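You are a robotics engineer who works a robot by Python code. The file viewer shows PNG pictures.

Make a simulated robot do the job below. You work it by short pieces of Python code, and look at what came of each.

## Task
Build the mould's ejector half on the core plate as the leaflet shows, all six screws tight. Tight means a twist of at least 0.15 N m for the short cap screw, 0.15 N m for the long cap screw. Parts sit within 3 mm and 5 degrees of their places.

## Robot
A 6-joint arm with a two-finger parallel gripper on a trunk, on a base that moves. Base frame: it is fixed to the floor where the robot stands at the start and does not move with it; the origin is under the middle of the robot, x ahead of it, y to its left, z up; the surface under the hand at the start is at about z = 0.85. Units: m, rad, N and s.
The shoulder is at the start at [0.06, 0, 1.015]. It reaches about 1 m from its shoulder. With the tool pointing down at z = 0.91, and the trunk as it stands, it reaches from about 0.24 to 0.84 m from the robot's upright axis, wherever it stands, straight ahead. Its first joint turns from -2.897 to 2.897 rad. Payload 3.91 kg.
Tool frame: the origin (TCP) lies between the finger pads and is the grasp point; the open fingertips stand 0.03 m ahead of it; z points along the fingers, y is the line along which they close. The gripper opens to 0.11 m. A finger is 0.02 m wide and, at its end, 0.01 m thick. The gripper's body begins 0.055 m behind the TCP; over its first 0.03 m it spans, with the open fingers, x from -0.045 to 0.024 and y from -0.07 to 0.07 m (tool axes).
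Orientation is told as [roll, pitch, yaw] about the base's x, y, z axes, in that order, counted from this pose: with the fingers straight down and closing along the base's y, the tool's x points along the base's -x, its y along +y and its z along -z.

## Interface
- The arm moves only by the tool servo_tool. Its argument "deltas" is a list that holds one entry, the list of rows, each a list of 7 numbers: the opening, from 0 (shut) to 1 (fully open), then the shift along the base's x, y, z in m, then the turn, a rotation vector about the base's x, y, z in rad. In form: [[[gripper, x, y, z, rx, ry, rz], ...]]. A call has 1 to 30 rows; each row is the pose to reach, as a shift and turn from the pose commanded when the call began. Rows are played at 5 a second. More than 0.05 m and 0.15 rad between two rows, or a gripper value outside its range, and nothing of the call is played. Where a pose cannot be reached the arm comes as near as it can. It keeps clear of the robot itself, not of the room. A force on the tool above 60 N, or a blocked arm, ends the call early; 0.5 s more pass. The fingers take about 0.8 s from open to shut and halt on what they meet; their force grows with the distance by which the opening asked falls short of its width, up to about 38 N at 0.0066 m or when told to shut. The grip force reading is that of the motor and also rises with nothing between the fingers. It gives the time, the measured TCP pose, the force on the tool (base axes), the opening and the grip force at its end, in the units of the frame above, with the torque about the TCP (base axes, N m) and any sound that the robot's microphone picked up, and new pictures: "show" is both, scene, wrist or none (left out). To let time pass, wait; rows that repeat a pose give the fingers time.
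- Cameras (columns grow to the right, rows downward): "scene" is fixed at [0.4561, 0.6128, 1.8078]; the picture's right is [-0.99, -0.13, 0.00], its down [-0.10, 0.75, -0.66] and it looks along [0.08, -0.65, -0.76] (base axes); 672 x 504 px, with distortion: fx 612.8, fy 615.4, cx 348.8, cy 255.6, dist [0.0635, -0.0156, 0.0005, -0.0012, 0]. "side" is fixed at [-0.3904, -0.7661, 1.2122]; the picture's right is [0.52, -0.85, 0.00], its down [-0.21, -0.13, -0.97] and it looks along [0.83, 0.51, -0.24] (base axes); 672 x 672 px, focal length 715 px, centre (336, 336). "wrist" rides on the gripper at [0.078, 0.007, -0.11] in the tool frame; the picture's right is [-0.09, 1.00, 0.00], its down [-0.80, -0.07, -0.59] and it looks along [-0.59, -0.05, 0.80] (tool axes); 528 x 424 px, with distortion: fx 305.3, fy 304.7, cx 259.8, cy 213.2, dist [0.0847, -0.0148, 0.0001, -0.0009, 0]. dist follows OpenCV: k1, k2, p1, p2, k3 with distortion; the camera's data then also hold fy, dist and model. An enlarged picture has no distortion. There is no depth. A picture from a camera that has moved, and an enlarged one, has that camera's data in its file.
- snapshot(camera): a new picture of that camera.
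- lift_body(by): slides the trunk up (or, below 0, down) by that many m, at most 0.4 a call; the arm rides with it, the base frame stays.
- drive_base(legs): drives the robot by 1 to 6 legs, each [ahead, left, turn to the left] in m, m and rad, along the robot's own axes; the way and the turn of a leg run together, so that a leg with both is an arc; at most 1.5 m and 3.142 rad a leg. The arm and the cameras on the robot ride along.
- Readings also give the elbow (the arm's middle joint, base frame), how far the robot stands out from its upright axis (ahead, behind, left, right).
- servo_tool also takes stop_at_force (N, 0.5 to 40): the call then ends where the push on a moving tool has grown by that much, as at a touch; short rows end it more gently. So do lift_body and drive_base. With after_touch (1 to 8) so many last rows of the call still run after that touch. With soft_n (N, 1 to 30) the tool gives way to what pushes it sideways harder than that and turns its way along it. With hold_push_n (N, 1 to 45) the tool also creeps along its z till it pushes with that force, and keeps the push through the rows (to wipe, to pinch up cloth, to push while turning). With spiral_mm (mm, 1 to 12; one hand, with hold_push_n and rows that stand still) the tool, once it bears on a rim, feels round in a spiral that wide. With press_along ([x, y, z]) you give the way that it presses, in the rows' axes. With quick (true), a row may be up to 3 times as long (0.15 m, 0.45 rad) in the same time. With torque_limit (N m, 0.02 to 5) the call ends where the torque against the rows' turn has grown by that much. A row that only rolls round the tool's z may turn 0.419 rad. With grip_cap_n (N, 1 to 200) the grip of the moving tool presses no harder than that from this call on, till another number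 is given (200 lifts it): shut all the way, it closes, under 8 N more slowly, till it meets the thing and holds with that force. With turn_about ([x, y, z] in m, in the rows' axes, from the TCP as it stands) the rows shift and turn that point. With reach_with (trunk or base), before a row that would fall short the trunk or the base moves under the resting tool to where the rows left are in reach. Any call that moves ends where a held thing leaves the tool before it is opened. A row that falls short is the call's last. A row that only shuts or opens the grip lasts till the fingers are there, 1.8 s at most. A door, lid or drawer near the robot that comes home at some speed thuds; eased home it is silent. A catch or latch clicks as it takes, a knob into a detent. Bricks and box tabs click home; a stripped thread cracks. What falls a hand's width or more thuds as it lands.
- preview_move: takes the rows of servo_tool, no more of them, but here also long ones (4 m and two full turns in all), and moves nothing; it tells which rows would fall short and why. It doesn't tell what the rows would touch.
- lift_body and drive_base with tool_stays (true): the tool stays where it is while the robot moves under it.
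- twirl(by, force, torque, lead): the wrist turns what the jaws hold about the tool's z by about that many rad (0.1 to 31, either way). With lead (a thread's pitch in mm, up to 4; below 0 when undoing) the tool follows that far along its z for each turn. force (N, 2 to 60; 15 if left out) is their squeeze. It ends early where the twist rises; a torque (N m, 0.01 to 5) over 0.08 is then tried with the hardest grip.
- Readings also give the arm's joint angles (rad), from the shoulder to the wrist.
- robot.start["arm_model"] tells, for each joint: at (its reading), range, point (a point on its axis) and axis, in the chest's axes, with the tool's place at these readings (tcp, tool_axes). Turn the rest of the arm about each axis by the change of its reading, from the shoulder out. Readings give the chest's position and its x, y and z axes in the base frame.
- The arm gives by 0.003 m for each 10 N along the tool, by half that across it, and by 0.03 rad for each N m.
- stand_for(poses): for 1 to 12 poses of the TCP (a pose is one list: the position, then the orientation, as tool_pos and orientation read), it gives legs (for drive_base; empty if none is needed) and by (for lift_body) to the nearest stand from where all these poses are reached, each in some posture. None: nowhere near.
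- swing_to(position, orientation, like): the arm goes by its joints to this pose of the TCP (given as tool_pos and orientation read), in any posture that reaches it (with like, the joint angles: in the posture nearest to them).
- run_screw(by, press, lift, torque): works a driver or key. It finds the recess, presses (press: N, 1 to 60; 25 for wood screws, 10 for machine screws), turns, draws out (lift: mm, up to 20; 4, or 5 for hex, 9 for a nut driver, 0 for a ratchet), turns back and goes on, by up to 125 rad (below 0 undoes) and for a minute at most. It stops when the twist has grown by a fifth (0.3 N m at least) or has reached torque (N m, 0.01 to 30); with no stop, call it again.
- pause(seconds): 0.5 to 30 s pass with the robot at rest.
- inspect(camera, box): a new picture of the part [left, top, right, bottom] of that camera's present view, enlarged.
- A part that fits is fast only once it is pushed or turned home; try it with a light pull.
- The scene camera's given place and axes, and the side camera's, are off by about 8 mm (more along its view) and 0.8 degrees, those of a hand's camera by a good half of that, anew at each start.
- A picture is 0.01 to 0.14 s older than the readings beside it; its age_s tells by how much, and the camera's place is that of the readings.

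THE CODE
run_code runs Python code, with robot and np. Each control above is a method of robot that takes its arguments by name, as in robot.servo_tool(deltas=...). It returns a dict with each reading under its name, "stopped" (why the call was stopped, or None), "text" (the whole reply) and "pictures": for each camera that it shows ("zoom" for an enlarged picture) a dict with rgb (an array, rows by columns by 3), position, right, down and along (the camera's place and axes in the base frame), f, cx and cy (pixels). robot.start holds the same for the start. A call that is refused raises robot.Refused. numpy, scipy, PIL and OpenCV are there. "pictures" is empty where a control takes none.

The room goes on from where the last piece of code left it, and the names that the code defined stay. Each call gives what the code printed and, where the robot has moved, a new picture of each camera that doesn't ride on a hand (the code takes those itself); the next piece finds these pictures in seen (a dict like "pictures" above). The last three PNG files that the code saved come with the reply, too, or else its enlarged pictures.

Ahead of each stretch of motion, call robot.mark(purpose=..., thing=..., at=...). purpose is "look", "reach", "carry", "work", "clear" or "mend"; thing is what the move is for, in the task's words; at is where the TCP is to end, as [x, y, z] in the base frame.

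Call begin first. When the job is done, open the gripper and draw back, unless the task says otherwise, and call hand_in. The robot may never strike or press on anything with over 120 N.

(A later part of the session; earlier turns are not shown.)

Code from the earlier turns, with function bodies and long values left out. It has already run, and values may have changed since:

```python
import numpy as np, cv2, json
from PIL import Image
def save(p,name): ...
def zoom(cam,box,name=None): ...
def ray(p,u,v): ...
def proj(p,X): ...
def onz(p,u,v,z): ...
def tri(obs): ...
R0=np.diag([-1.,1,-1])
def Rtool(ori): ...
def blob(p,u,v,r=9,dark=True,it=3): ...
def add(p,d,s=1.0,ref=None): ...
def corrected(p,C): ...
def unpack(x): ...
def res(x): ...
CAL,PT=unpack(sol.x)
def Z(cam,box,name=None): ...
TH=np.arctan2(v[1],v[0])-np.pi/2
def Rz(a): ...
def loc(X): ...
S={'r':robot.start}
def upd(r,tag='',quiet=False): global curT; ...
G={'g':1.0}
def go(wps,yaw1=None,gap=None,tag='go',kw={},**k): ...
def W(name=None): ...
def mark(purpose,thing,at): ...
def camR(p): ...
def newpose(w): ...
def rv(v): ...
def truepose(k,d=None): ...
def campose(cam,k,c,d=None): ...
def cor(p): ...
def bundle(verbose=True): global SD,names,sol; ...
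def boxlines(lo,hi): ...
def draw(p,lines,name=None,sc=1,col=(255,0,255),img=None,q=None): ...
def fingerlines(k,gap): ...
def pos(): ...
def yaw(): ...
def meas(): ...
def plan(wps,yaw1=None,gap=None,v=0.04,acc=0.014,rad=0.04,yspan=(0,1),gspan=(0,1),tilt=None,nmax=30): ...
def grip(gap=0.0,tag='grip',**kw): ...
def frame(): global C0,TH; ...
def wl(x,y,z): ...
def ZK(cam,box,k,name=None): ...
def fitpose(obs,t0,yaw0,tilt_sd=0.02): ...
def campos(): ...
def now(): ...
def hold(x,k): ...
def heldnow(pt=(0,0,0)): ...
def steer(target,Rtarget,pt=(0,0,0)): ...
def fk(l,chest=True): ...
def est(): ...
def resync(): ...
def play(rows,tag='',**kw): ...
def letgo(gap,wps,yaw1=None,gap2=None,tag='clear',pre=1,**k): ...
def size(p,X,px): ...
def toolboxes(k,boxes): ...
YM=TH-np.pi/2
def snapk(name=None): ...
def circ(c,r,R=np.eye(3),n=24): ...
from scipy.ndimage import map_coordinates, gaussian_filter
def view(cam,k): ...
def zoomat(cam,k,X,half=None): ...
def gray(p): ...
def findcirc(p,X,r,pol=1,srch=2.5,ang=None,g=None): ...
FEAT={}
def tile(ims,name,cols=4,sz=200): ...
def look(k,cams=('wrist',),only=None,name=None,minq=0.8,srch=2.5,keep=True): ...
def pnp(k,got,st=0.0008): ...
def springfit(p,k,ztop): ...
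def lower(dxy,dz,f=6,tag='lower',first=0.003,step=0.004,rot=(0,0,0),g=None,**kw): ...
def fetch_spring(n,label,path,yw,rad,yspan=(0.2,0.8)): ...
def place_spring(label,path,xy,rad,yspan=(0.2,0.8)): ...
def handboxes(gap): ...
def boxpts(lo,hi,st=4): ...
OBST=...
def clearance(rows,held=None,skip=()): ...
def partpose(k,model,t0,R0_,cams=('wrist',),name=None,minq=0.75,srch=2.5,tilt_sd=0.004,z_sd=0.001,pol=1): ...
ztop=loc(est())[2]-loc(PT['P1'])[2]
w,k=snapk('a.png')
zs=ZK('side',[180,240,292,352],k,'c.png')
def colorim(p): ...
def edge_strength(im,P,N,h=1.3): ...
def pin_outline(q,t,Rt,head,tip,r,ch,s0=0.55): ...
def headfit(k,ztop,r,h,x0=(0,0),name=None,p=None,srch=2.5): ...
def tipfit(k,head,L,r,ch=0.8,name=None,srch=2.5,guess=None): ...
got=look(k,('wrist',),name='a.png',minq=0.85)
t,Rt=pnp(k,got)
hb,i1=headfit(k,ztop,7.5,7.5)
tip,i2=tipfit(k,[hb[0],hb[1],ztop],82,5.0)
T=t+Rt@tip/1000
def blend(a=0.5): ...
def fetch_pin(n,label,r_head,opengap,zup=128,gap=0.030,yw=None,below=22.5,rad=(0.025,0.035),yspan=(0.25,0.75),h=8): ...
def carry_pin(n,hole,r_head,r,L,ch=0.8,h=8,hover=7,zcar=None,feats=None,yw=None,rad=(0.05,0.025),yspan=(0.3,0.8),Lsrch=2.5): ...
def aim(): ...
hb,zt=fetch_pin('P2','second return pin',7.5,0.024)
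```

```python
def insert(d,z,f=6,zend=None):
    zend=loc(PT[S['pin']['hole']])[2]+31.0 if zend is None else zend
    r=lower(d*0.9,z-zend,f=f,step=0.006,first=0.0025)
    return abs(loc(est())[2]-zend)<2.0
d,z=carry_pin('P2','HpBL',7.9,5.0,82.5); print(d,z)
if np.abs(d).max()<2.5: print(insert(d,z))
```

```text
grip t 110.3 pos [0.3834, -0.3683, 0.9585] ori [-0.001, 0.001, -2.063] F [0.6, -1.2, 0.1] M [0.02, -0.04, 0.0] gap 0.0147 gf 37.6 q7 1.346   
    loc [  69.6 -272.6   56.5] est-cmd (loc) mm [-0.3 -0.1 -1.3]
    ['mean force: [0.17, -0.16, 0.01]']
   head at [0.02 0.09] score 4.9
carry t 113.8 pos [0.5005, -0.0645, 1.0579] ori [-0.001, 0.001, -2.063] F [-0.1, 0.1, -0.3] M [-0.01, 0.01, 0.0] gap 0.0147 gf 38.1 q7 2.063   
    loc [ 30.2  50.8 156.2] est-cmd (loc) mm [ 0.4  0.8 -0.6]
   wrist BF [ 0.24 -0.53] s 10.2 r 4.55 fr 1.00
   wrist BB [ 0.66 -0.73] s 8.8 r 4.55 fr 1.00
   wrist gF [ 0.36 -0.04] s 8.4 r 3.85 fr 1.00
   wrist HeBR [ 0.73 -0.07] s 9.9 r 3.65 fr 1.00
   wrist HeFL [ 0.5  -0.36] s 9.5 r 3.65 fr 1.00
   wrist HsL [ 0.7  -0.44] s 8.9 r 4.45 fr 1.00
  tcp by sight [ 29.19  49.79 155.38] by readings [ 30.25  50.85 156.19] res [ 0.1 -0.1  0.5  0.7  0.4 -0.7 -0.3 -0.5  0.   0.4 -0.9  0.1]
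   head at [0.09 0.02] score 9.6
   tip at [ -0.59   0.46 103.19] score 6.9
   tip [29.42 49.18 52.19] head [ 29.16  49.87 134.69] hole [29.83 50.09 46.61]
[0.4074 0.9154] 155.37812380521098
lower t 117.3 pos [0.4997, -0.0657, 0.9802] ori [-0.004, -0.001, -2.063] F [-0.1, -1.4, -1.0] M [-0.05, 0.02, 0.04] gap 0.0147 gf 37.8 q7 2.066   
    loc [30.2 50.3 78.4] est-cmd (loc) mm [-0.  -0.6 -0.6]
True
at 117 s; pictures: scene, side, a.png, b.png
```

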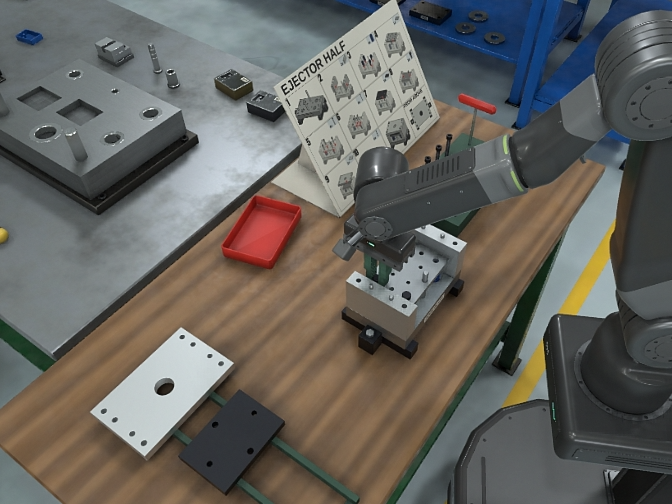

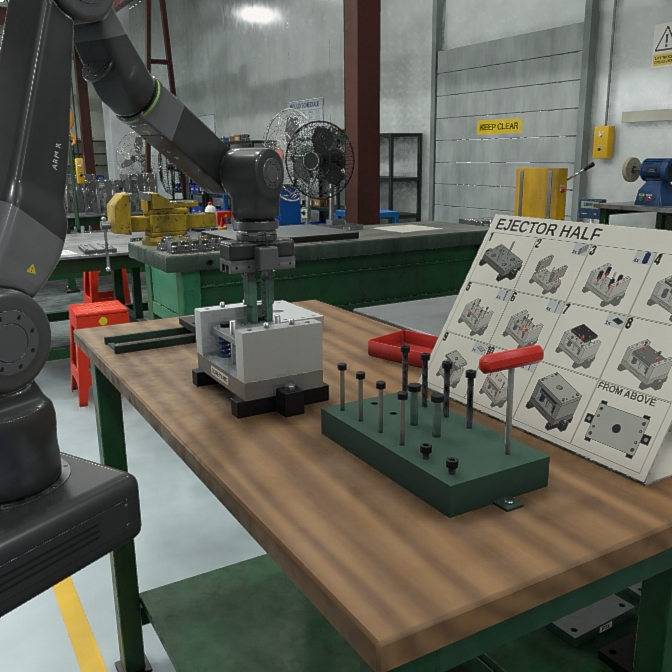

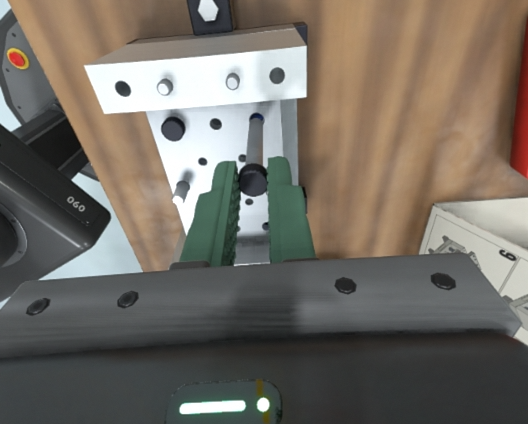

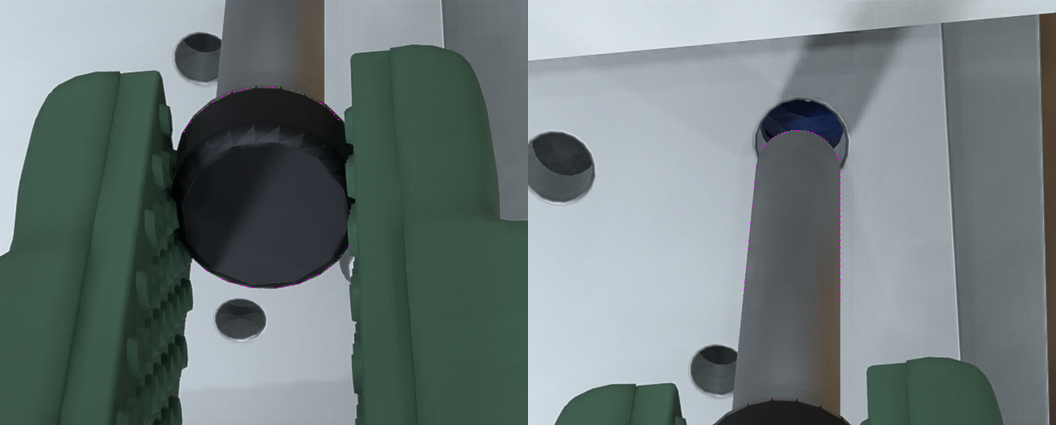

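```python
FEAT.pop('HpBL')
hb,zt=fetch_pin('P3','third return pin',7.9,0.024,below=23)
if np.abs(hb).max()<2.5:
    d,z=carry_pin('P3','HpFR',7.9,5.0,82.5); print(d,z)
    if np.abs(d).max()<2.5: print(insert(d,z))
```

```text
open t 118.0 pos [0.5019, -0.0649, 0.981] ori [-0.004, -0.001, -2.063] F [0.9, 1.0, 0.1] M [-0.03, -0.02, 0.01] gap 0.0238 gf 0.0 q7 2.065   
    loc [31.7 51.7 79.1] est-cmd (loc) mm [1.5 0.8 0.1]
    ['mean force: [-0.37, -0.62, -0.1]']
   clearance {}
to P3 t 121.7 pos [0.3616, -0.4071, 0.9597] ori [-0.004, 0.001, -2.063] F [0.5, 0.3, 0.0] M [0.01, -0.02, 0.02] gap 0.0296 gf 0.0 q7 1.26   
    loc [  68.8 -317.8   57.6] est-cmd (loc) mm [-1.1 -0.5 -0.7]
   head at [0.14 0.42] score 4.7
grip t 122.3 pos [0.3621, -0.407, 0.9598] ori [-0.004, 0.001, -2.063] F [0.6, -0.6, 2.0] M [0.02, -0.08, 0.02] gap 0.0146 gf 37.4 q7 1.26   
    loc [  69.3 -317.2   57.5] est-cmd (loc) mm [-0.5  0.1 -0.8]
    ['mean force: [0.0, -0.07, -0.04]']
   head at [0.23 0.09] score 5.1
carry t 125.6 pos [0.3994, -0.1233, 1.06] ori [-0.004, 0.001, -2.063] F [0.2, 0.2, -0.4] M [0.01, -0.01, 0.01] gap 0.0146 gf 38.4 q7 1.894   
    loc [-31.1 -48.7 158.2] est-cmd (loc) mm [-0.8  1.7  0.7]
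   wrist AB [-0.62  0.03] s 10.5 r 4.50 fr 1.00
   wrist gF [-0.19 -0.67] s 7.6 r 3.95 fr 1.00
   wrist gB [-0.04 -0.66] s 7.7 r 3.95 fr 1.00
   wrist HeBR [ 0.01 -0.86] s 8.4 r 3.65 fr 1.00
   wrist HeFR [-0.06 -0.87] s 7.8 r 3.60 fr 1.00
   wrist HpBR [-0.05 -0.81] s 8.7 r 5.60 fr 1.00
   wrist HsR [-0.05 -0.84] s 8.0 r 4.40 fr 1.00
  tcp by sight [-30.94 -49.76 158.28] by readings [-31.07 -48.74 158.24] res [ 3.  -3.9  0.2 -0.7  0.  -0.4 -0.6  0.9 -0.5  0.8 -0.3  0.8 -0.5  0.9]
   head at [0.23 0.02] score 8.9
   tip at [ -0.31   0.74 104.2 ] score 4.8
   tip [-30.7  -50.    54.08] head [-31.03 -49.52 136.58] hole [-30.23 -50.19  46.29]
[ 0.4698 -0.1925] 158.28344734500988
lower t 129.2 pos [0.3995, -0.1262, 0.9801] ori [-0.007, -0.001, -2.062] F [-1.3, 1.1, 0.0] M [0.07, 0.08, 0.02] gap 0.0146 gf 38.5 q7 1.888   
    loc [-29.8 -50.5  77.5] est-cmd (loc) mm [0. 0. 1.]
True
at 129 s; pictures: scene, side, a.png, b.png
```

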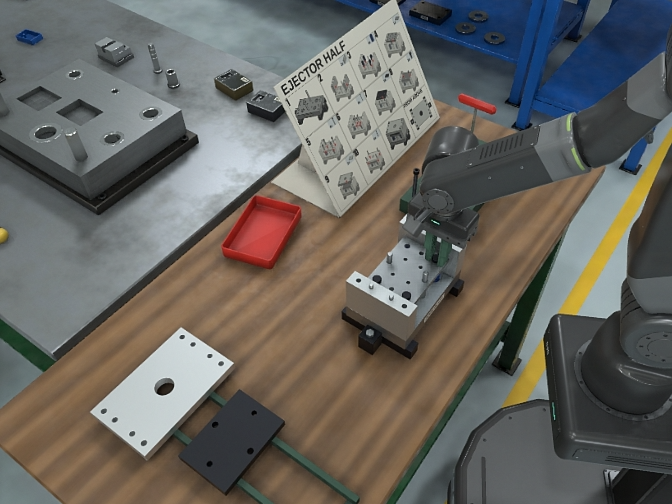

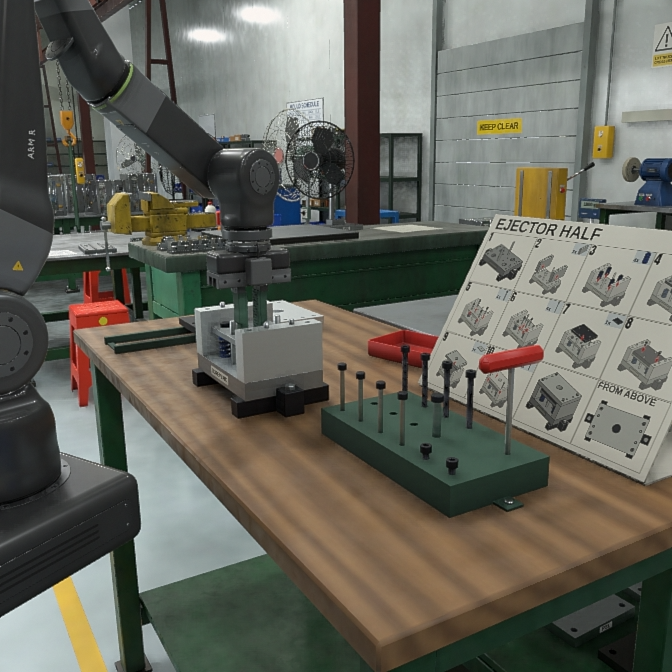

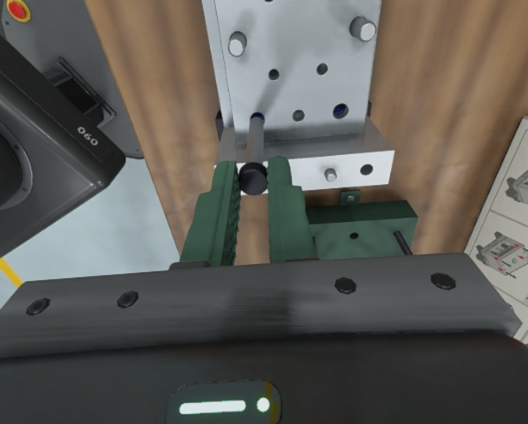

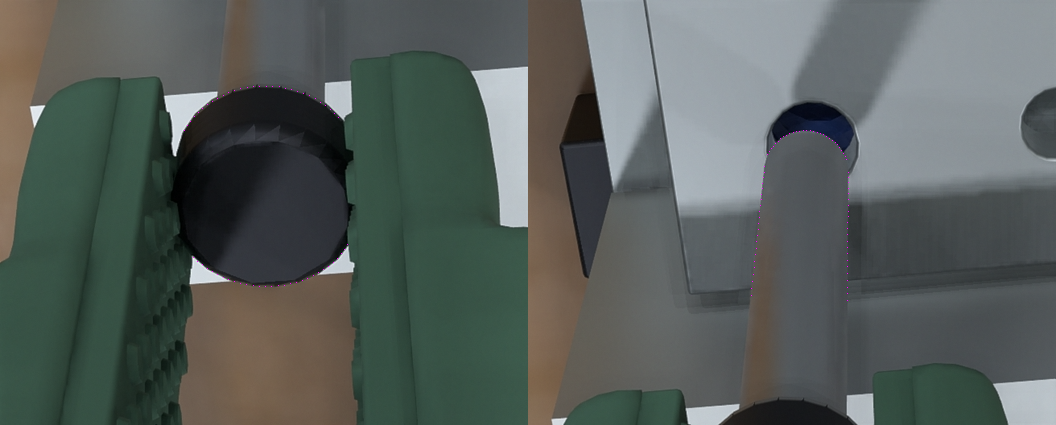

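```python
FEAT.pop('HpFR')
hb,zt=fetch_pin('P4','fourth return pin',7.9,0.024,below=23)
if np.abs(hb).max()<2.5:
    d,z=carry_pin('P4','HpBR',7.9,5.0,82.5); print(d,z)
    if np.abs(d).max()<2.5: print(insert(d,z))
```

```text
open t 129.9 pos [0.3997, -0.1264, 0.98] ori [-0.004, -0.001, -2.062] F [-0.8, -0.2, 1.3] M [-0.01, -0.01, 0.0] gap 0.0236 gf 0.0 q7 1.892   
    loc [-29.5 -50.8  77.5] est-cmd (loc) mm [ 0.3 -0.2  1. ]
    ['mean force: [-0.48, 0.47, 1.58]']
   clearance {}
to P4 t 133.2 pos [0.3424, -0.4492, 0.9595] ori [-0.005, -0.001, -2.063] F [0.6, -0.3, -0.5] M [-0.04, 0.03, -0.04] gap 0.0294 gf 0.2 q7 1.178   
    loc [  71.8 -363.9   57.6] est-cmd (loc) mm [ 2.4 -0.9 -0.7]
   head at [ 1.4  -1.96] score 5.5
grip t 134.0 pos [0.3415, -0.4498, 0.9588] ori [-0.008, 0.001, -2.061] F [-0.5, -0.9, -0.4] M [0.03, 0.04, 0.03] gap 0.0144 gf 37.8 q7 1.176   
    loc [  71.5 -364.3   57.2] est-cmd (loc) mm [ 2.  -1.3 -1. ]
    ['mean force: [-0.32, 0.19, -0.31]']
   head at [2.12 0.09] score 5.8
carry t 137.4 pos [0.4522, -0.1538, 1.0589] ori [-0.008, 0.001, -2.061] F [0.2, -0.5, -0.8] M [0.0, 0.02, 0.0] gap 0.0144 gf 38.4 q7 1.843   
    loc [ 29.2 -50.3 157.2] est-cmd (loc) mm [-0.8  1.9 -0.1]
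   wrist AF [-0.89 -0.61] s 11.3 r 4.50 fr 1.00
   wrist gF [-0.88 -0.72] s 7.6 r 3.95 fr 1.00
   wrist gB [-0.66 -0.69] s 7.1 r 3.95 fr 1.00
   wrist HeBR [-0.89 -0.83] s 8.6 r 3.65 fr 1.00
   wrist HeFR [-0.98 -0.88] s 8.5 r 3.65 fr 1.00
   wrist HsR [-0.97 -0.82] s 9.0 r 4.45 fr 1.00
  tcp by sight [ 30.14 -51.2  157.59] by readings [ 29.16 -50.31 157.21] res [-0.3 -0.4 -0.2 -0.6 -0.9 -0.6  0.4  0.5  0.7  0.7  0.7  0.6]
   head at [2.05 0.09] score 10.5
   tip at [  1.09  -0.59 104.  ] score 5.2
   tip [ 28.78 -50.08  53.6 ] head [ 30.08 -49.14 136.09] hole [ 29.97 -50.11  46.32]
[ 1.1851 -0.0233] 157.58771363761804
lower t 141.2 pos [0.454, -0.154, 0.9788] ori [-0.004, 0.0, -2.062] F [0.2, -0.1, -1.0] M [0.01, -0.08, 0.01] gap 0.0144 gf 37.7 q7 1.841   
    loc [ 30.6 -50.4  77.3] est-cmd (loc) mm [-0.5  1.8  0.3]
True
at 141 s; pictures: scene, side, a.png, b.png
```

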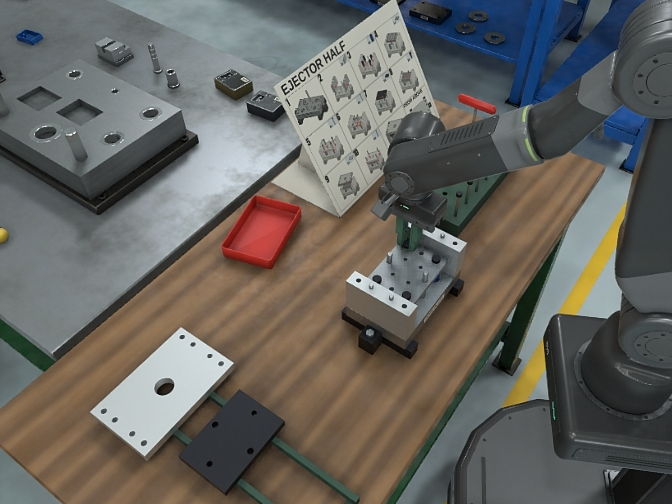

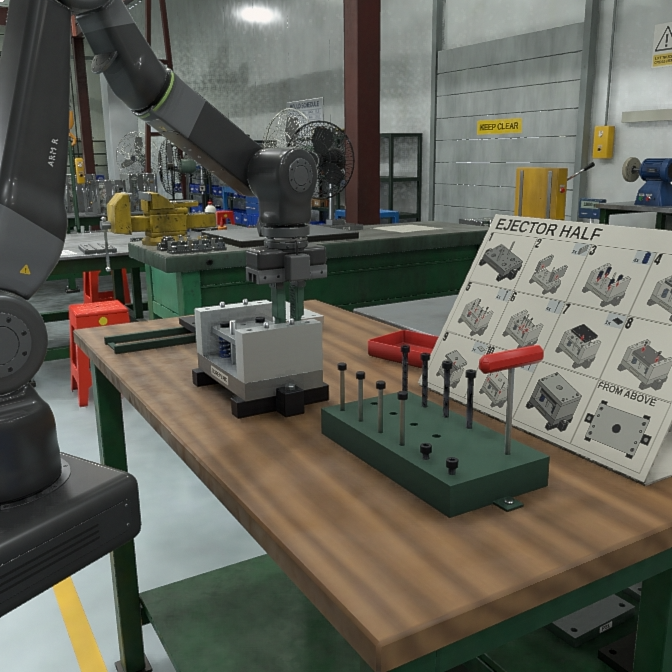

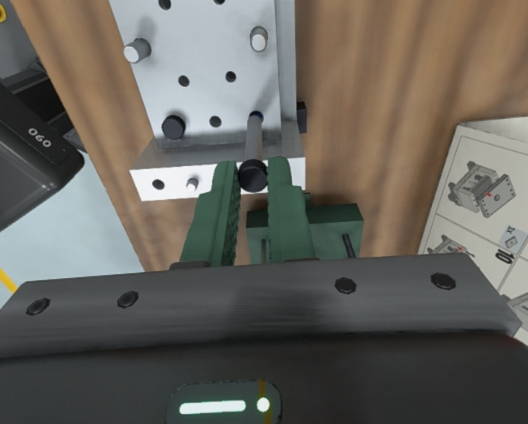

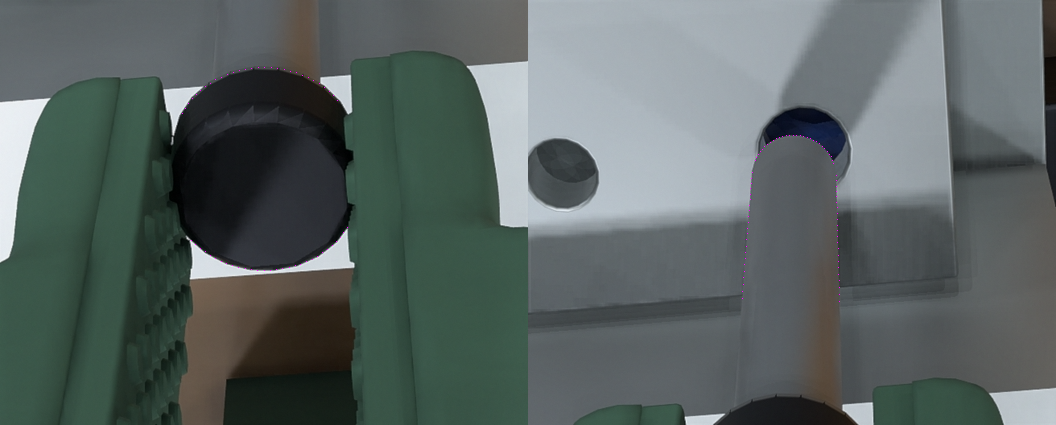

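```python
FEAT.pop('HpBR'); bundle(False); frame()
for n in('pFL','pBL','pFR','pBR'):
    c=loc(PT['H'+n]); OBST['H'+n]=boxpts([c[0]-8,c[1]-8,46],[c[0]+8,c[1]+8,54.5])
hb,zt=fetch_pin('E1','first ejector pin',5.9,0.024,below=23,gap=0.026)
if np.abs(hb).max()<2.5:
    d,z=carry_pin('E1','HeFL',5.9,3.0,94.5,ch=0.6,hover=12,zcar=218); print(d,z)
    P=S['pin']; k=P['k']; t,Rt=truepose(k); zs=ZK('side',[185,235,297,347],k)
    _=draw(zs,circ(t+Rt@P['tip']/1000,3)+circ(t+Rt@np.array([*P['head'],P['zt']])/1000,6),'c.png',1.5)
```

```text
open t 142.0 pos [0.4539, -0.1541, 0.9785] ori [-0.004, 0.0, -2.062] F [0.1, 0.0, 2.0] M [-0.01, 0.02, -0.01] gap 0.0236 gf 0.1 q7 1.84   
    loc [ 30.4 -50.4  76.7] est-cmd (loc) mm [-0.7  1.9 -0.3]
    ['mean force: [0.13, -0.13, 0.39]']
   clearance {'spacerA': 8.8, 'HpBR': 2.8}
to E1 t 144.5 pos [0.3617, -0.3035, 0.9726] ori [-0.003, 0.004, -2.061] F [0.1, 0.3, 0.2] M [0.04, 0.01, 0.02] gap 0.0258 gf 0.0 q7 1.422   
    loc [  19.4 -225.5   70.3] est-cmd (loc) mm [-0.5  1.6  0. ]
   head at [-1.75 -0.  ] score 4.7
grip t 145.2 pos [0.3616, -0.3033, 0.9722] ori [-0.005, 0.006, -2.061] F [0.2, 0.2, 0.3] M [0.03, 0.03, -0.01] gap 0.0104 gf 38.0 q7 1.422   
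    loc [  19.3 -225.4   70.1] est-cmd (loc) mm [-0.6  1.7 -0.2]
    ['mean force: [0.13, 0.21, -0.1]']
   head at [-1.8  -0.05] score 5.3
carry t 148.2 pos [0.4442, -0.0659, 1.08] ori [-0.003, 0.0, -2.06] F [0.7, 0.0, 0.1] M [-0.01, -0.03, -0.01] gap 0.0104 gf 37.9 q7 2.056   
    loc [-18.7  23.1 177.9] est-cmd (loc) mm [-2.6  0.   2.1]
   wrist AB [-0.42 -0.29] s 10.2 r 4.50 fr 1.00
   wrist BF [-0.78 -0.3 ] s 10.2 r 4.55 fr 1.00
   wrist gF [-0.66 -0.24] s 9.4 r 3.85 fr 1.00
   wrist gB [-0.5  -0.39] s 7.3 r 3.90 fr 1.00
   wrist HeBR [-0.12 -0.32] s 9.1 r 3.55 fr 1.00
   wrist HeBL [-0.35 -0.27] s 9.1 r 3.60 fr 1.00
   wrist HeFL [-0.42 -0.1 ] s 9.0 r 3.55 fr 1.00
   wrist HsL [-0.56 -0.24] s 8.0 r 4.40 fr 1.00
  tcp by sight [-18.22  22.39 177.5 ] by readings [-18.72  23.08 177.93] res [ 0.   0.4  1.2 -0.1  0.8  0.2  0.4  0.8 -1.9  0.4 -0.7 -0.1 -0.6 -1.   0.3 -0.5]
   head at [-1.73 -0.05] score 6.4
   tip at [ -2.76   0.88 116.8 ] score 7.9
   tip [-17.81  19.78  60.7 ] head [-18.36  20.69 155.2 ] hole [-16.1   21.25  47.03]
[1.7099 1.4676] 177.5015558331816
at 148 s; pictures: scene, side, a.png, b.png, c.png
```

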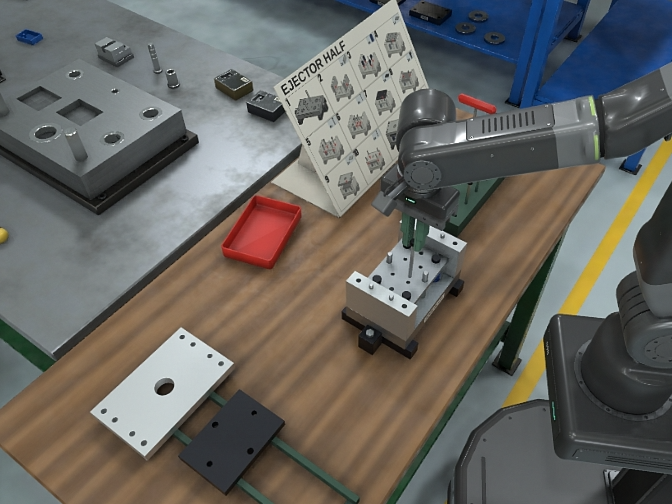

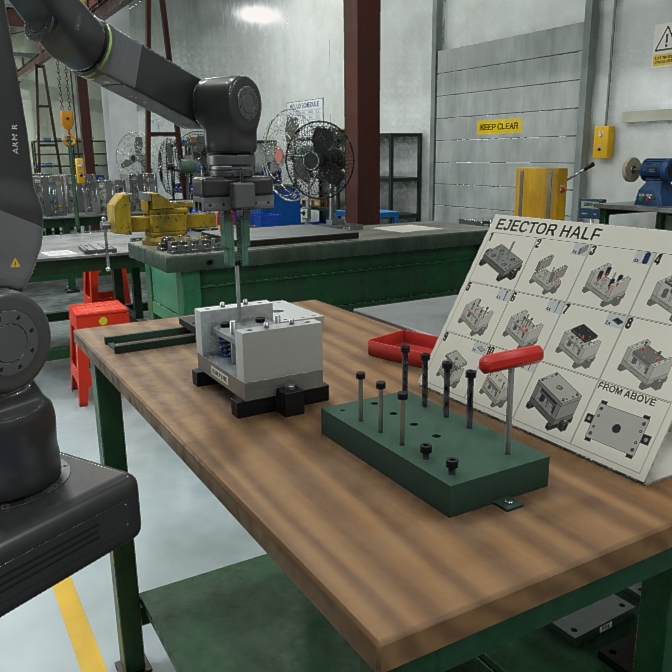

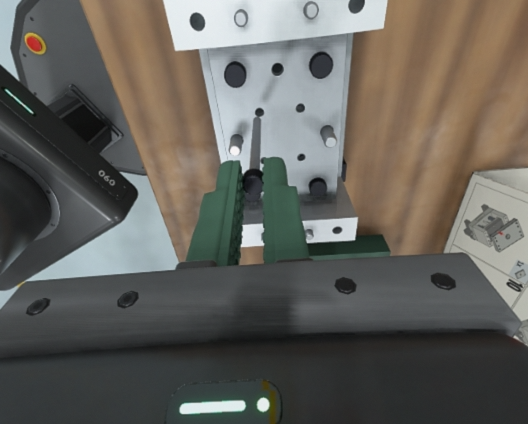

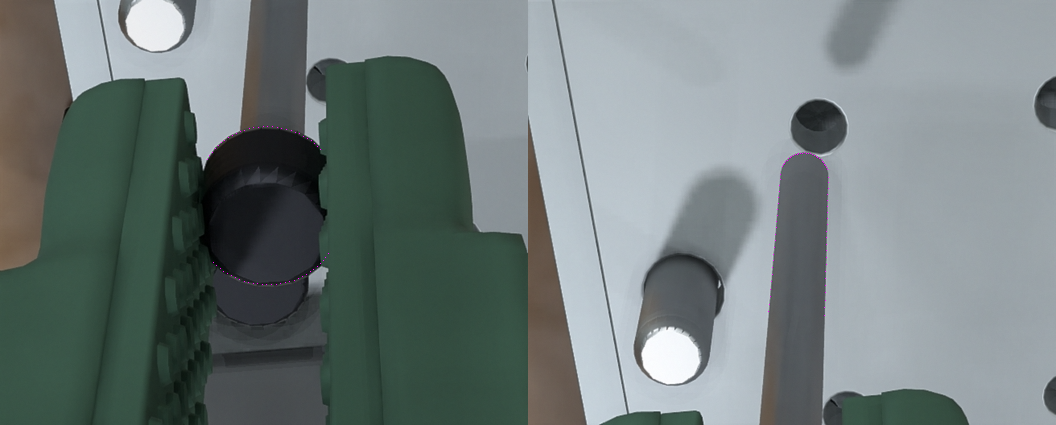

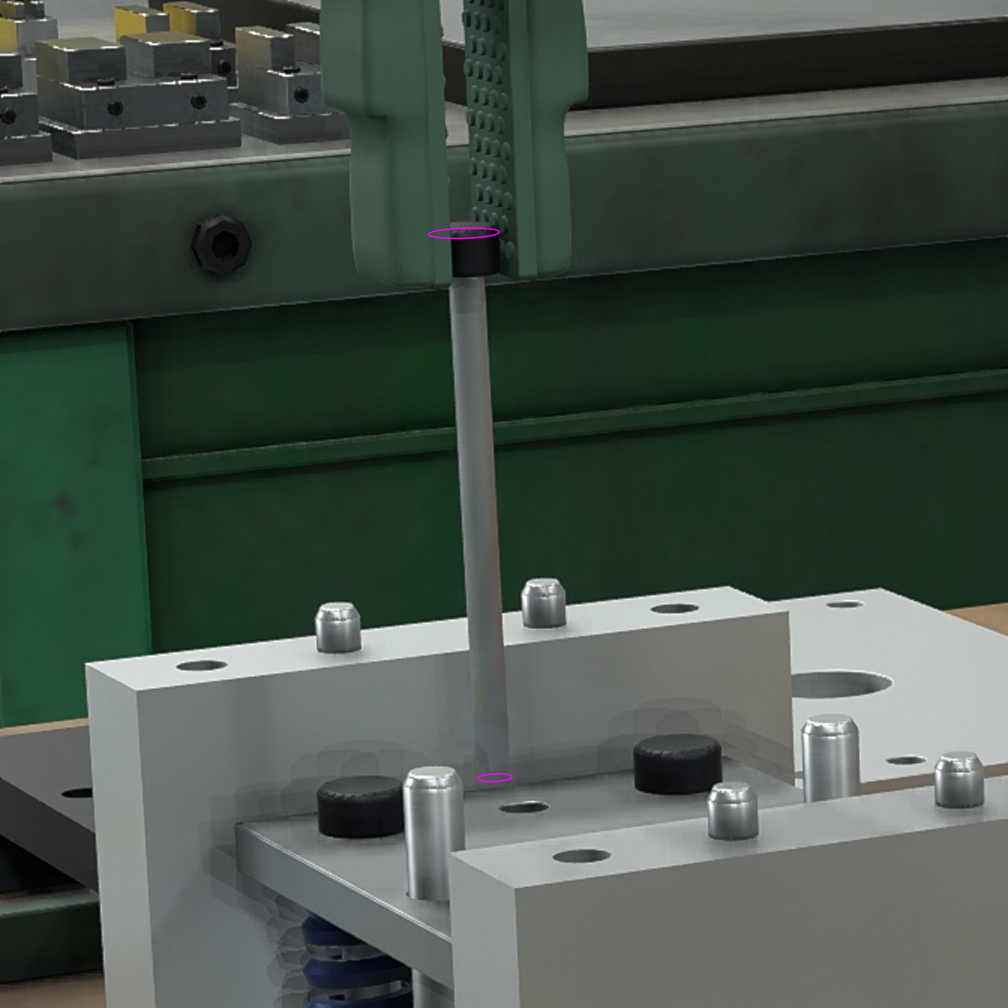

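```python
def nudge(dxy,dz,tag='align'):
    d=Rz(TH)@np.array([dxy[0],dxy[1],0])/1000
    return play([[G['g'],d[0]*a,d[1]*a,-dz*b/1000,0,0,0] for a,b in((0.8,0.5),(1,1))],tag)
S['pin']['zt']-=0.8; S['pin']['L']=94.0
nudge((1.5,1.0),10.5)
d,z=aim(); print(d,z)
if np.abs(d).max()<1.6: print(insert(d,z))
```

```text
align t 149.0 pos [0.4478, -0.0659, 1.0686] ori [-0.003, 0.0, -2.06] F [-0.3, 0.7, -0.3] M [0.01, -0.03, -0.01] gap 0.0104 gf 37.7 q7 2.058   
    loc [-16.5  24.9 166.9] est-cmd (loc) mm [-1.9  0.9  1.5]
   wrist AB [ 0.47 -0.53] s 10.4 r 4.50 fr 1.00
   wrist BF [ 0.02 -0.63] s 10.8 r 4.55 fr 1.00
   wrist BB [ 0.31 -0.82] s 9.8 r 4.55 fr 1.00
   wrist gB [ 0.36 -0.64] s 7.0 r 3.95 fr 1.00
   wrist HeBR [ 0.72 -0.57] s 8.9 r 3.55 fr 1.00
   wrist HeBL [ 0.51 -0.57] s 8.5 r 3.60 fr 1.00
   wrist HsL [ 0.27 -0.51] s 8.1 r 4.40 fr 1.00
  tcp by sight [-16.61  23.98 166.91] by readings [-16.46  24.93 166.87] res [-0.   0.3  1.  -0.1  0.6  0.5  0.3  0.4 -1.9  0.1 -1.  -0.2  0.1 -0.8]
   head at [-1.45 -0.05] score 6.9
   tip at [ -0.73   1.16 115.5 ] score 7.1
   tip [-15.93  23.41  51.41] head [-16.75  22.56 145.41] hole [-16.1   21.25  47.03]
[-0.1632 -2.1629] 166.91165447665958
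at 149 s; pictures: scene, side, a.png, b.png
```

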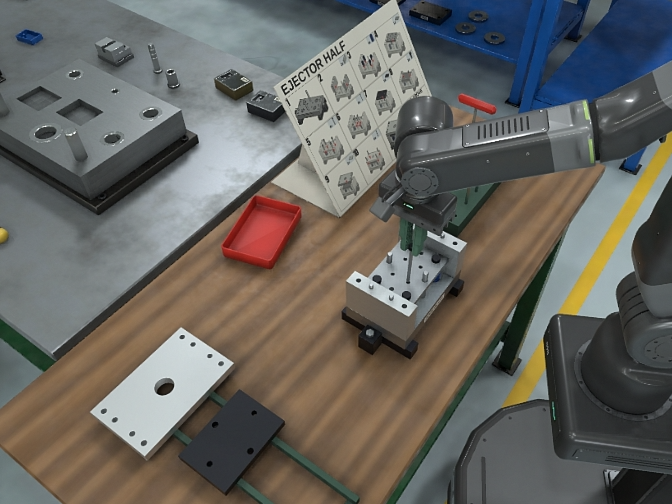

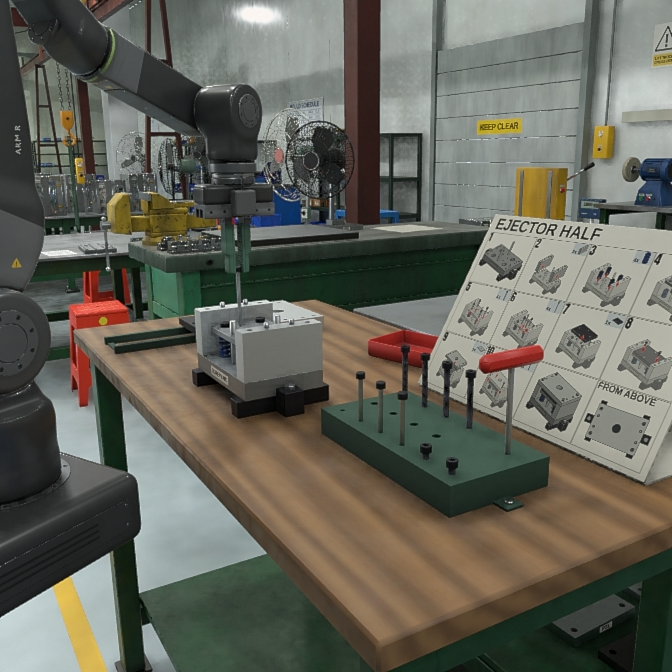

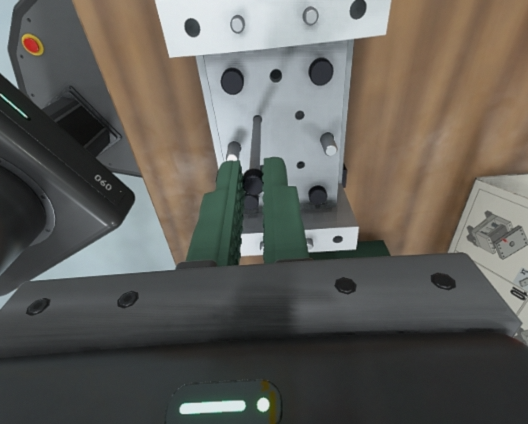

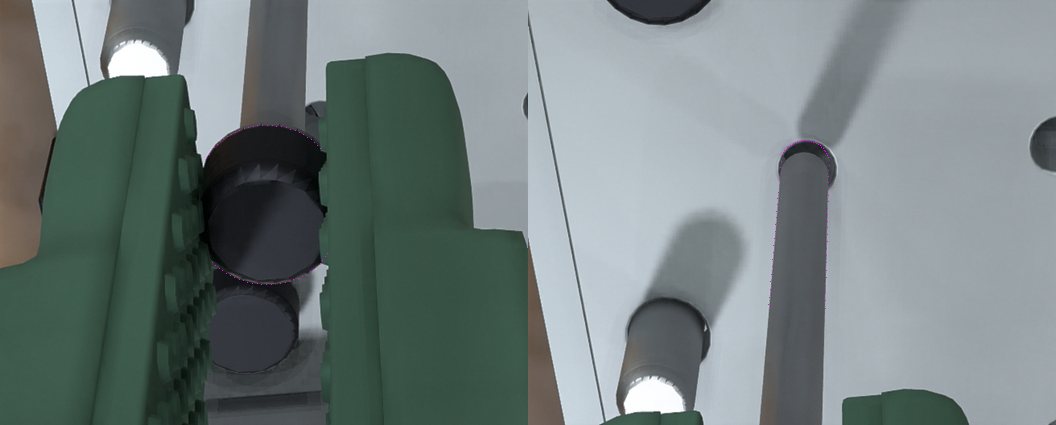

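```python
print(insert(np.array([0.1,-0.8]),z))
```

```text
lower t 153.0 pos [0.4484, -0.0671, 0.9797] ori [-0.003, 0.0, -2.06] F [-1.5, -2.5, 0.5] M [-0.03, 0.03, 0.0] gap 0.0104 gf 38.3 q7 2.054   
    loc [-15.2  24.   77.8] est-cmd (loc) mm [-0.7  0.7  1.4]
True
at 153 s; pictures: scene, side
```

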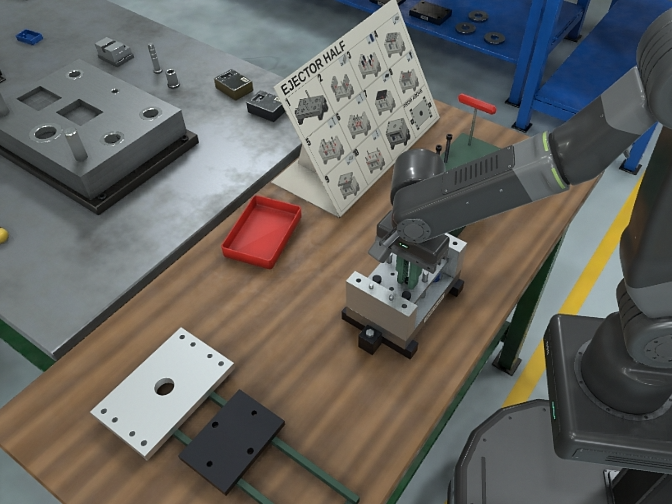

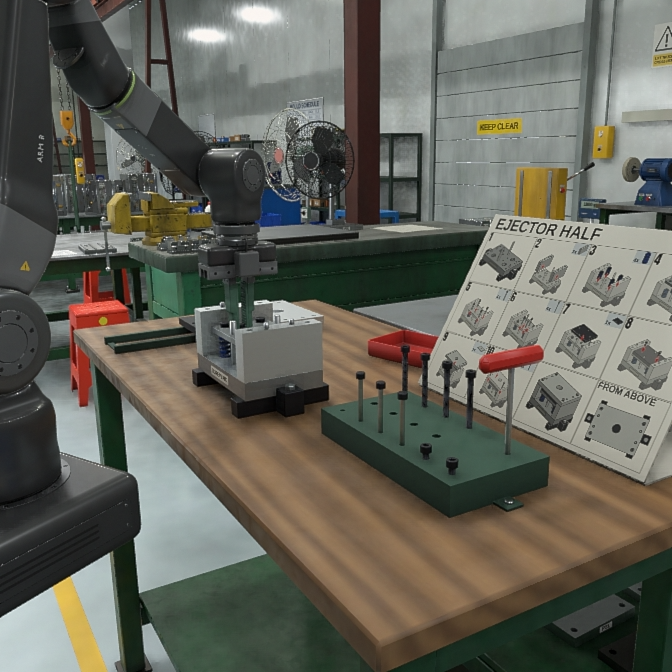

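```python
FEAT.pop('HeFL')
for n in('E2','E3','E4'): PT[n+'t']=PT[n]+[0,0,0.0007]; OBST[n+'t']=OBST.pop(n)
def do_epin(n,label,hole):
    hb,zt=fetch_pin(n,label,5.9,0.019,below=22.3,gap=0.026)
    if np.abs(hb).max()<3:
        d,z=carry_pin(n,hole,5.9,3.0,94.0,ch=2.0,hover=11); print(d,z)
        P=S['pin']
        if np.abs(d).max()<2.3 and np.abs(P['tip'][:2]-P['head']).max()<1.6: 
            ok=insert(d,z); print(ok)
            if ok: FEAT.pop(hole)
do_epin('E2t','second ejector pin','HeBL')
```

```text
open t 153.8 pos [0.4484, -0.0663, 0.9788] ori [-0.003, 0.0, -2.06] F [-0.3, -0.1, -0.4] M [-0.01, -0.03, 0.02] gap 0.0196 gf 0.1 q7 2.058   
    loc [-15.6  24.9  76.9] est-cmd (loc) mm [-1.1  1.6  0.5]
    ['mean force: [-0.91, -1.16, 0.75]']
   clearance {'guides': 7.9, 'HpFL': 8.6}
to E2t t 156.8 pos [0.3375, -0.3453, 0.9727] ori [-0.003, 0.0, -2.06] F [-0.3, 0.9, -0.7] M [0.0, 0.01, -0.01] gap 0.0263 gf 0.2 q7 1.318   
    loc [  18.5 -274.    71.7] est-cmd (loc) mm [-1.1 -2.   1.4]
   head at [1.26 1.54] score 4.7
grip t 157.8 pos [0.338, -0.3454, 0.9731] ori [-0.003, 0.0, -2.06] F [-0.6, 0.5, -0.3] M [0.01, 0.0, -0.02] gap 0.0102 gf 37.8 q7 1.318   
    loc [  19.  -273.9   72.2] est-cmd (loc) mm [-0.6 -1.8  1.9]
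    ['mean force: [-0.02, 0.03, 0.26]']
   head at [1.   0.16] score 5.5
carry t 161.0 pos [0.4737, -0.0851, 1.0777] ori [-0.005, 0.0, -2.06] F [0.0, 0.3, 0.0] M [0.01, 0.04, 0.01] gap 0.0102 gf 37.8 q7 2.012   
    loc [ 15.9  20.6 175.6] est-cmd (loc) mm [ 0.   0.3 -0.2]
   wrist BF [-0.04 -0.29] s 10.9 r 4.55 fr 1.00
   wrist gF [ 0.15 -0.01] s 8.8 r 3.90 fr 1.00
   wrist gB [ 0.47 -0.03] s 7.3 r 3.90 fr 1.00
   wrist HsL [ 0.4  -0.15] s 8.7 r 4.45 fr 1.00
  tcp by sight [ 15.8   20.15 175.01] by readings [ 15.88  20.59 175.55] res [ 0.8 -0.   0.2  0.  -0.4  0.1 -0.8 -0.2]
   head at [1.   0.09] score 8.7
   tip at [  0.81   1.65 117.67] score 6.4
   tip [16.82 20.85 57.33] head [ 15.76  21.12 151.34] hole [15.84 21.27 47.04]
[-0.9798  0.425 ] 175.00784996208552
lower t 164.7 pos [0.4741, -0.0833, 1.0114] ori [-0.002, -0.002, -2.061] F [1.6, -2.7, -1.7] M [-0.12, -0.07, 0.02] gap 0.0102 gf 38.4 q7 2.021 STOP stopped in row 13: the force on the tool changed by as much as was asked; the commanded pose now lies on the row's line, as far along as the tool got 
    loc [ 15.2  21.9 109.5] est-cmd (loc) mm [ 0.3  1.2 30.7]
False
at 165 s; pictures: scene, side, a.png, b.png
```

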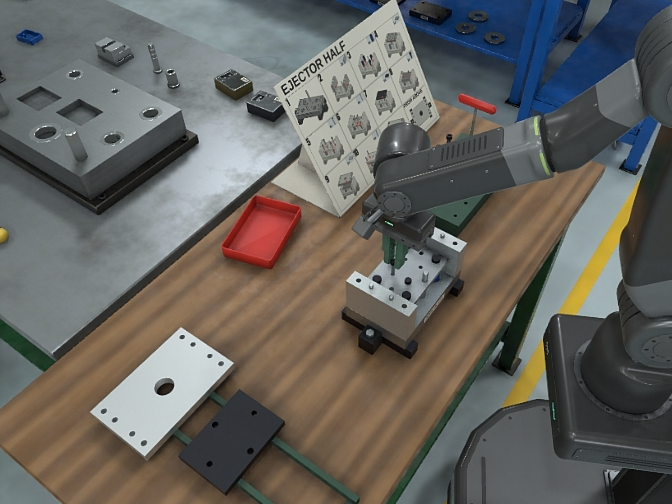

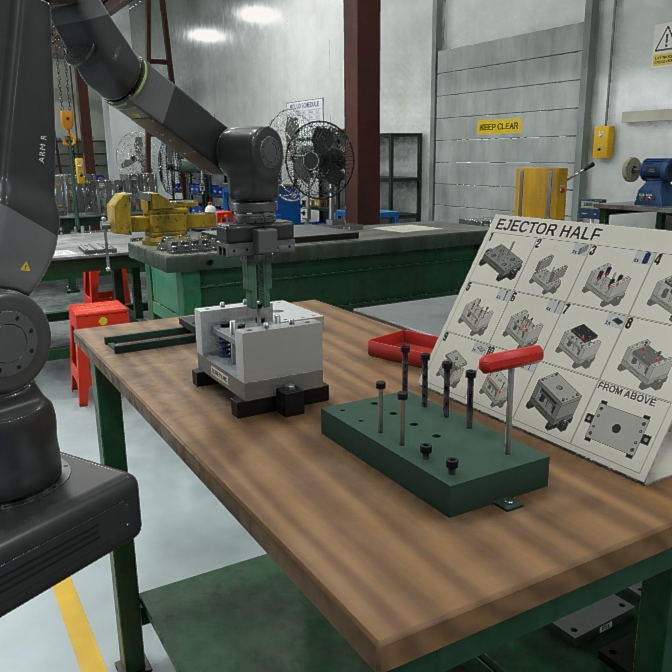

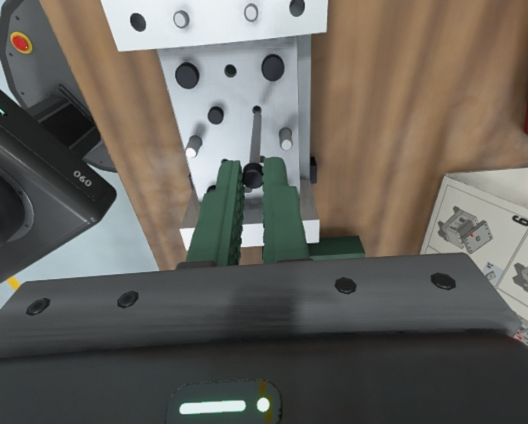

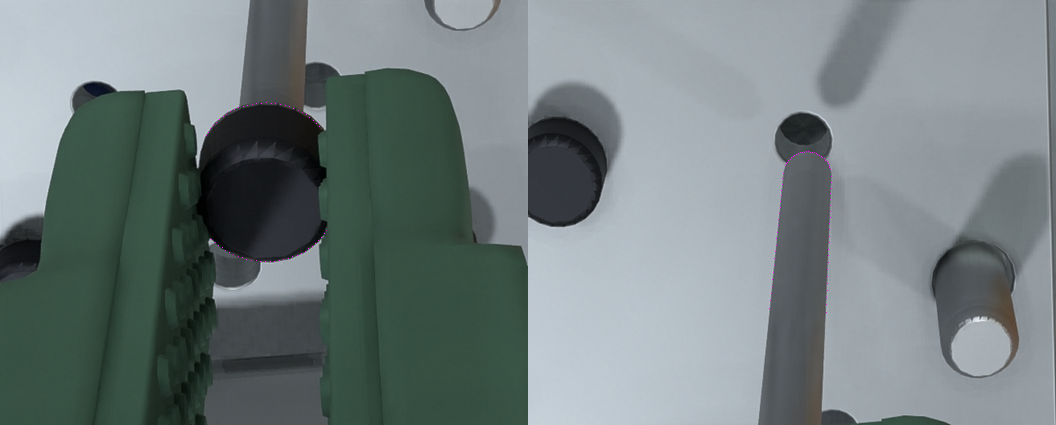

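```python
P=S['pin']; w,k=snapk('a.png'); got=look(k,minq=0.85); t,Rt=pnp(k,got)
hb,i1=headfit(k,P['zt'],P['rh'],P['h'],name='b.png'); Hd=loc(t+Rt@np.array([hb[0],hb[1],P['zt']])/1000); print(Hd)
if np.abs(hb-P['head']).max()<0.6:
    mark('mend','second ejector pin',wl(16,20,78))
    d=np.array([15.9,21.1])-Hd[:2]; print(d); ok=insert(d,loc(t)[2],f=8); print(ok)
```

```text
wrist BF [-0.27 -0.13] s 10.3 r 4.55 fr 1.00
   wrist BB [ 0.01 -0.23] s 9.6 r 4.55 fr 1.00
   wrist gF [-0.23  0.23] s 8.2 r 3.80 fr 1.00
   wrist HsL [ 0.03 -0.01] s 8.0 r 4.45 fr 1.00
  tcp by sight [ 15.04  21.48 109.1 ] by readings [ 15.23  21.9  109.49] res [-0.1  0.1  0.4  0.4  0.4 -0.5 -0.7 -0.1]
   head at [0.93 0.09] score 9.5
[15.1105 22.3493 85.4291]
[ 0.7895 -1.2493]
lower t 166.4 pos [0.4738, -0.0833, 0.98] ori [-0.003, 0.0, -2.061] F [1.3, -1.0, 2.7] M [0.05, -0.03, -0.02] gap 0.0102 gf 38.2 q7 2.016   
    loc [15.8 21.9 78.7] est-cmd (loc) mm [-0.2  1.1  0.3]
True
at 166 s; pictures: scene, side, a.png, b.png
```

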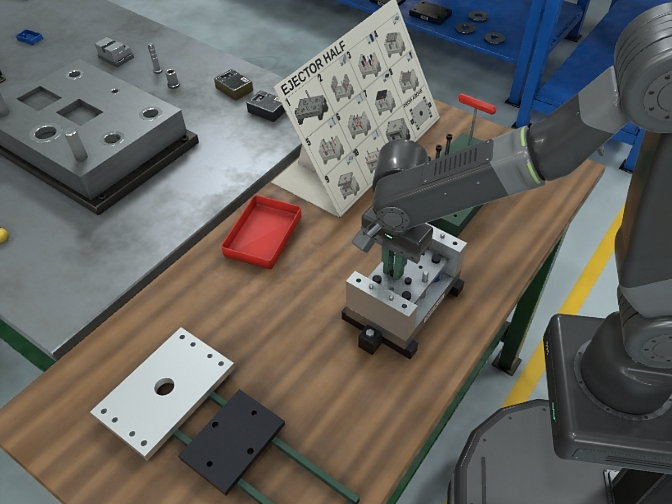

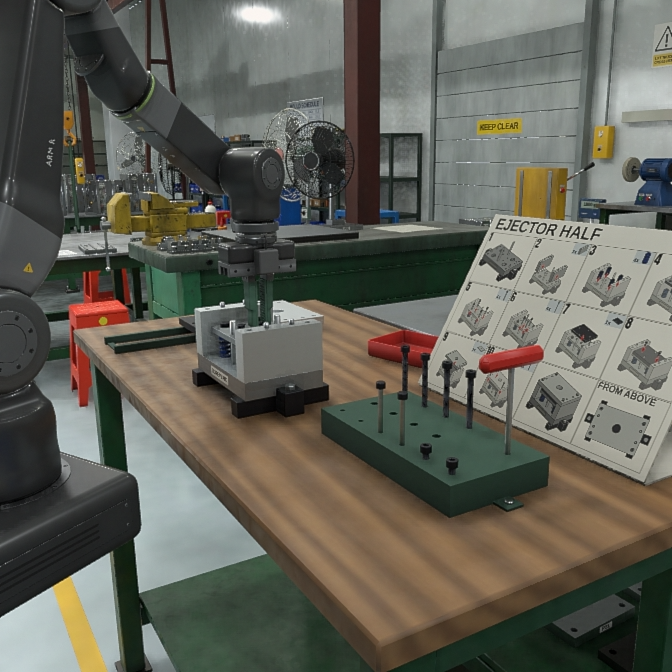

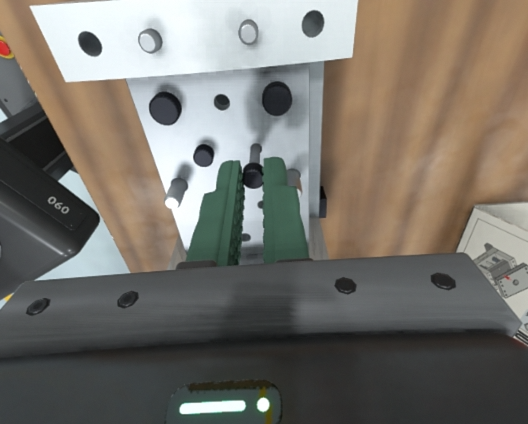

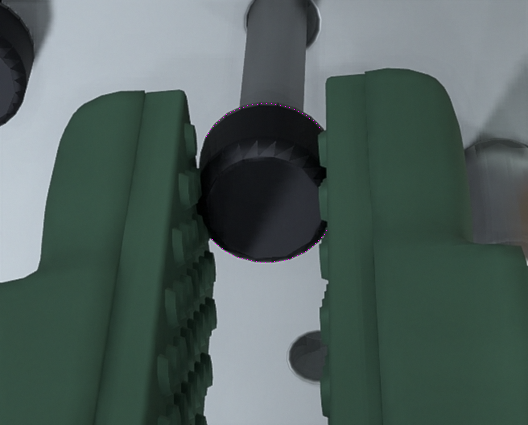

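```python
FEAT.pop('HeBL')
def insert(d,z,f=9,zend=None,entry=14):
    P=S['pin']; H=loc(PT[P['hole']]); zend=H[2]+31.0 if zend is None else zend
    t,Rt=truepose(P['k']); d2=H[:2]-loc(t+Rt@np.array([*P['head'],P['zt']])/1000)[:2]
    dz=z-zend; n=int(np.ceil((dz-2.5)/6)); zs=np.r_[2.5,2.5+(dz-2.5)*np.arange(1,n+1)/n]; rows=[]
    for zz in zs:
        a=np.clip((zz-entry)/(dz-entry),0,1); e=0.9*((1-a)*np.array(d)+a*d2); v=Rz(TH)@np.array([e[0],e[1],-zz])/1000
        rows.append([G['g'],*v,0,0,0])
    play(rows,'insert',stop_at_force=f)
    return abs(loc(est())[2]-zend)<2.0
do_epin('E3t','third ejector pin','HeFR')
```

```text
open t 167.1 pos [0.4728, -0.0844, 0.9803] ori [-0.003, 0.001, -2.062] F [0.5, -0.2, 0.4] M [-0.02, -0.03, 0.04] gap 0.0192 gf 0.0 q7 2.014   
    loc [14.6 20.3 78.2] est-cmd (loc) mm [-1.3 -0.5 -0.2]
    ['mean force: [0.85, -0.33, 0.4]']
   clearance {'guides': 5.2}
to E3t t 170.1 pos [0.3178, -0.3841, 0.9711] ori [-0.003, 0.001, -2.062] F [-0.2, 1.2, 0.7] M [0.01, -0.02, 0.01] gap 0.0253 gf 0.0 q7 1.225   
    loc [  19.  -318.2   69.1] est-cmd (loc) mm [-0.7 -0.9 -1.2]
   head at [0.7 0.7] score 4.6
grip t 170.9 pos [0.3166, -0.3845, 0.9714] ori [-0.003, 0.001, -2.062] F [0.2, 0.4, -0.5] M [-0.01, -0.03, 0.0] gap 0.0104 gf 37.6 q7 1.223   
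    loc [  18.4 -318.5   69.5] est-cmd (loc) mm [-1.3 -1.3 -0.8]
    ['mean force: [-0.05, 0.41, 0.0]']
   head at [1.21 0.16] score 4.9
carry t 174.1 pos [0.4257, -0.107, 1.0737] ori [-0.003, 0.001, -2.062] F [0.6, 0.5, 0.6] M [-0.01, 0.01, 0.0] gap 0.0104 gf 38.1 q7 1.948   
    loc [-15.8 -22.7 172.4] est-cmd (loc) mm [ 0.3 -0.8 -0.6]
   wrist AB [0.17 0.05] s 10.6 r 4.50 fr 1.00
   wrist gF [0.1  0.18] s 8.5 r 3.90 fr 1.00
   wrist gB [0.03 0.11] s 7.5 r 3.95 fr 1.00
   wrist HeBR [0.31 0.16] s 8.6 r 3.60 fr 1.00
   wrist HsR [0.47 0.19] s 8.3 r 4.40 fr 1.00
  tcp by sight [-16.34 -22.46 172.86] by readings [-15.82 -22.7  172.41] res [ 0.3  0.2  0.7 -0.   0.8  0.1 -0.7 -0.1 -1.4 -0.3]
   head at [1.14 0.16] score 7.7
   tip at [  0.95   1.37 115.  ] score 6.4
   tip [-15.42 -21.53  57.86] head [-16.27 -21.32 151.86] hole [-16.09 -20.74  47.05]
[-0.6711  0.7842] 172.85725511088202
insert t 178.5 pos [0.4264, -0.1067, 0.9807] ori [-0.001, 0.004, -2.062] F [-1.1, 0.3, -0.7] M [0.03, 0.12, 0.02] gap 0.0104 gf 38.3 q7 1.946   
    loc [-15.6 -21.7  78.7] est-cmd (loc) mm [ 0.3 -0.3  0.5]
True
at 178 s; pictures: scene, side, a.png, b.png
```

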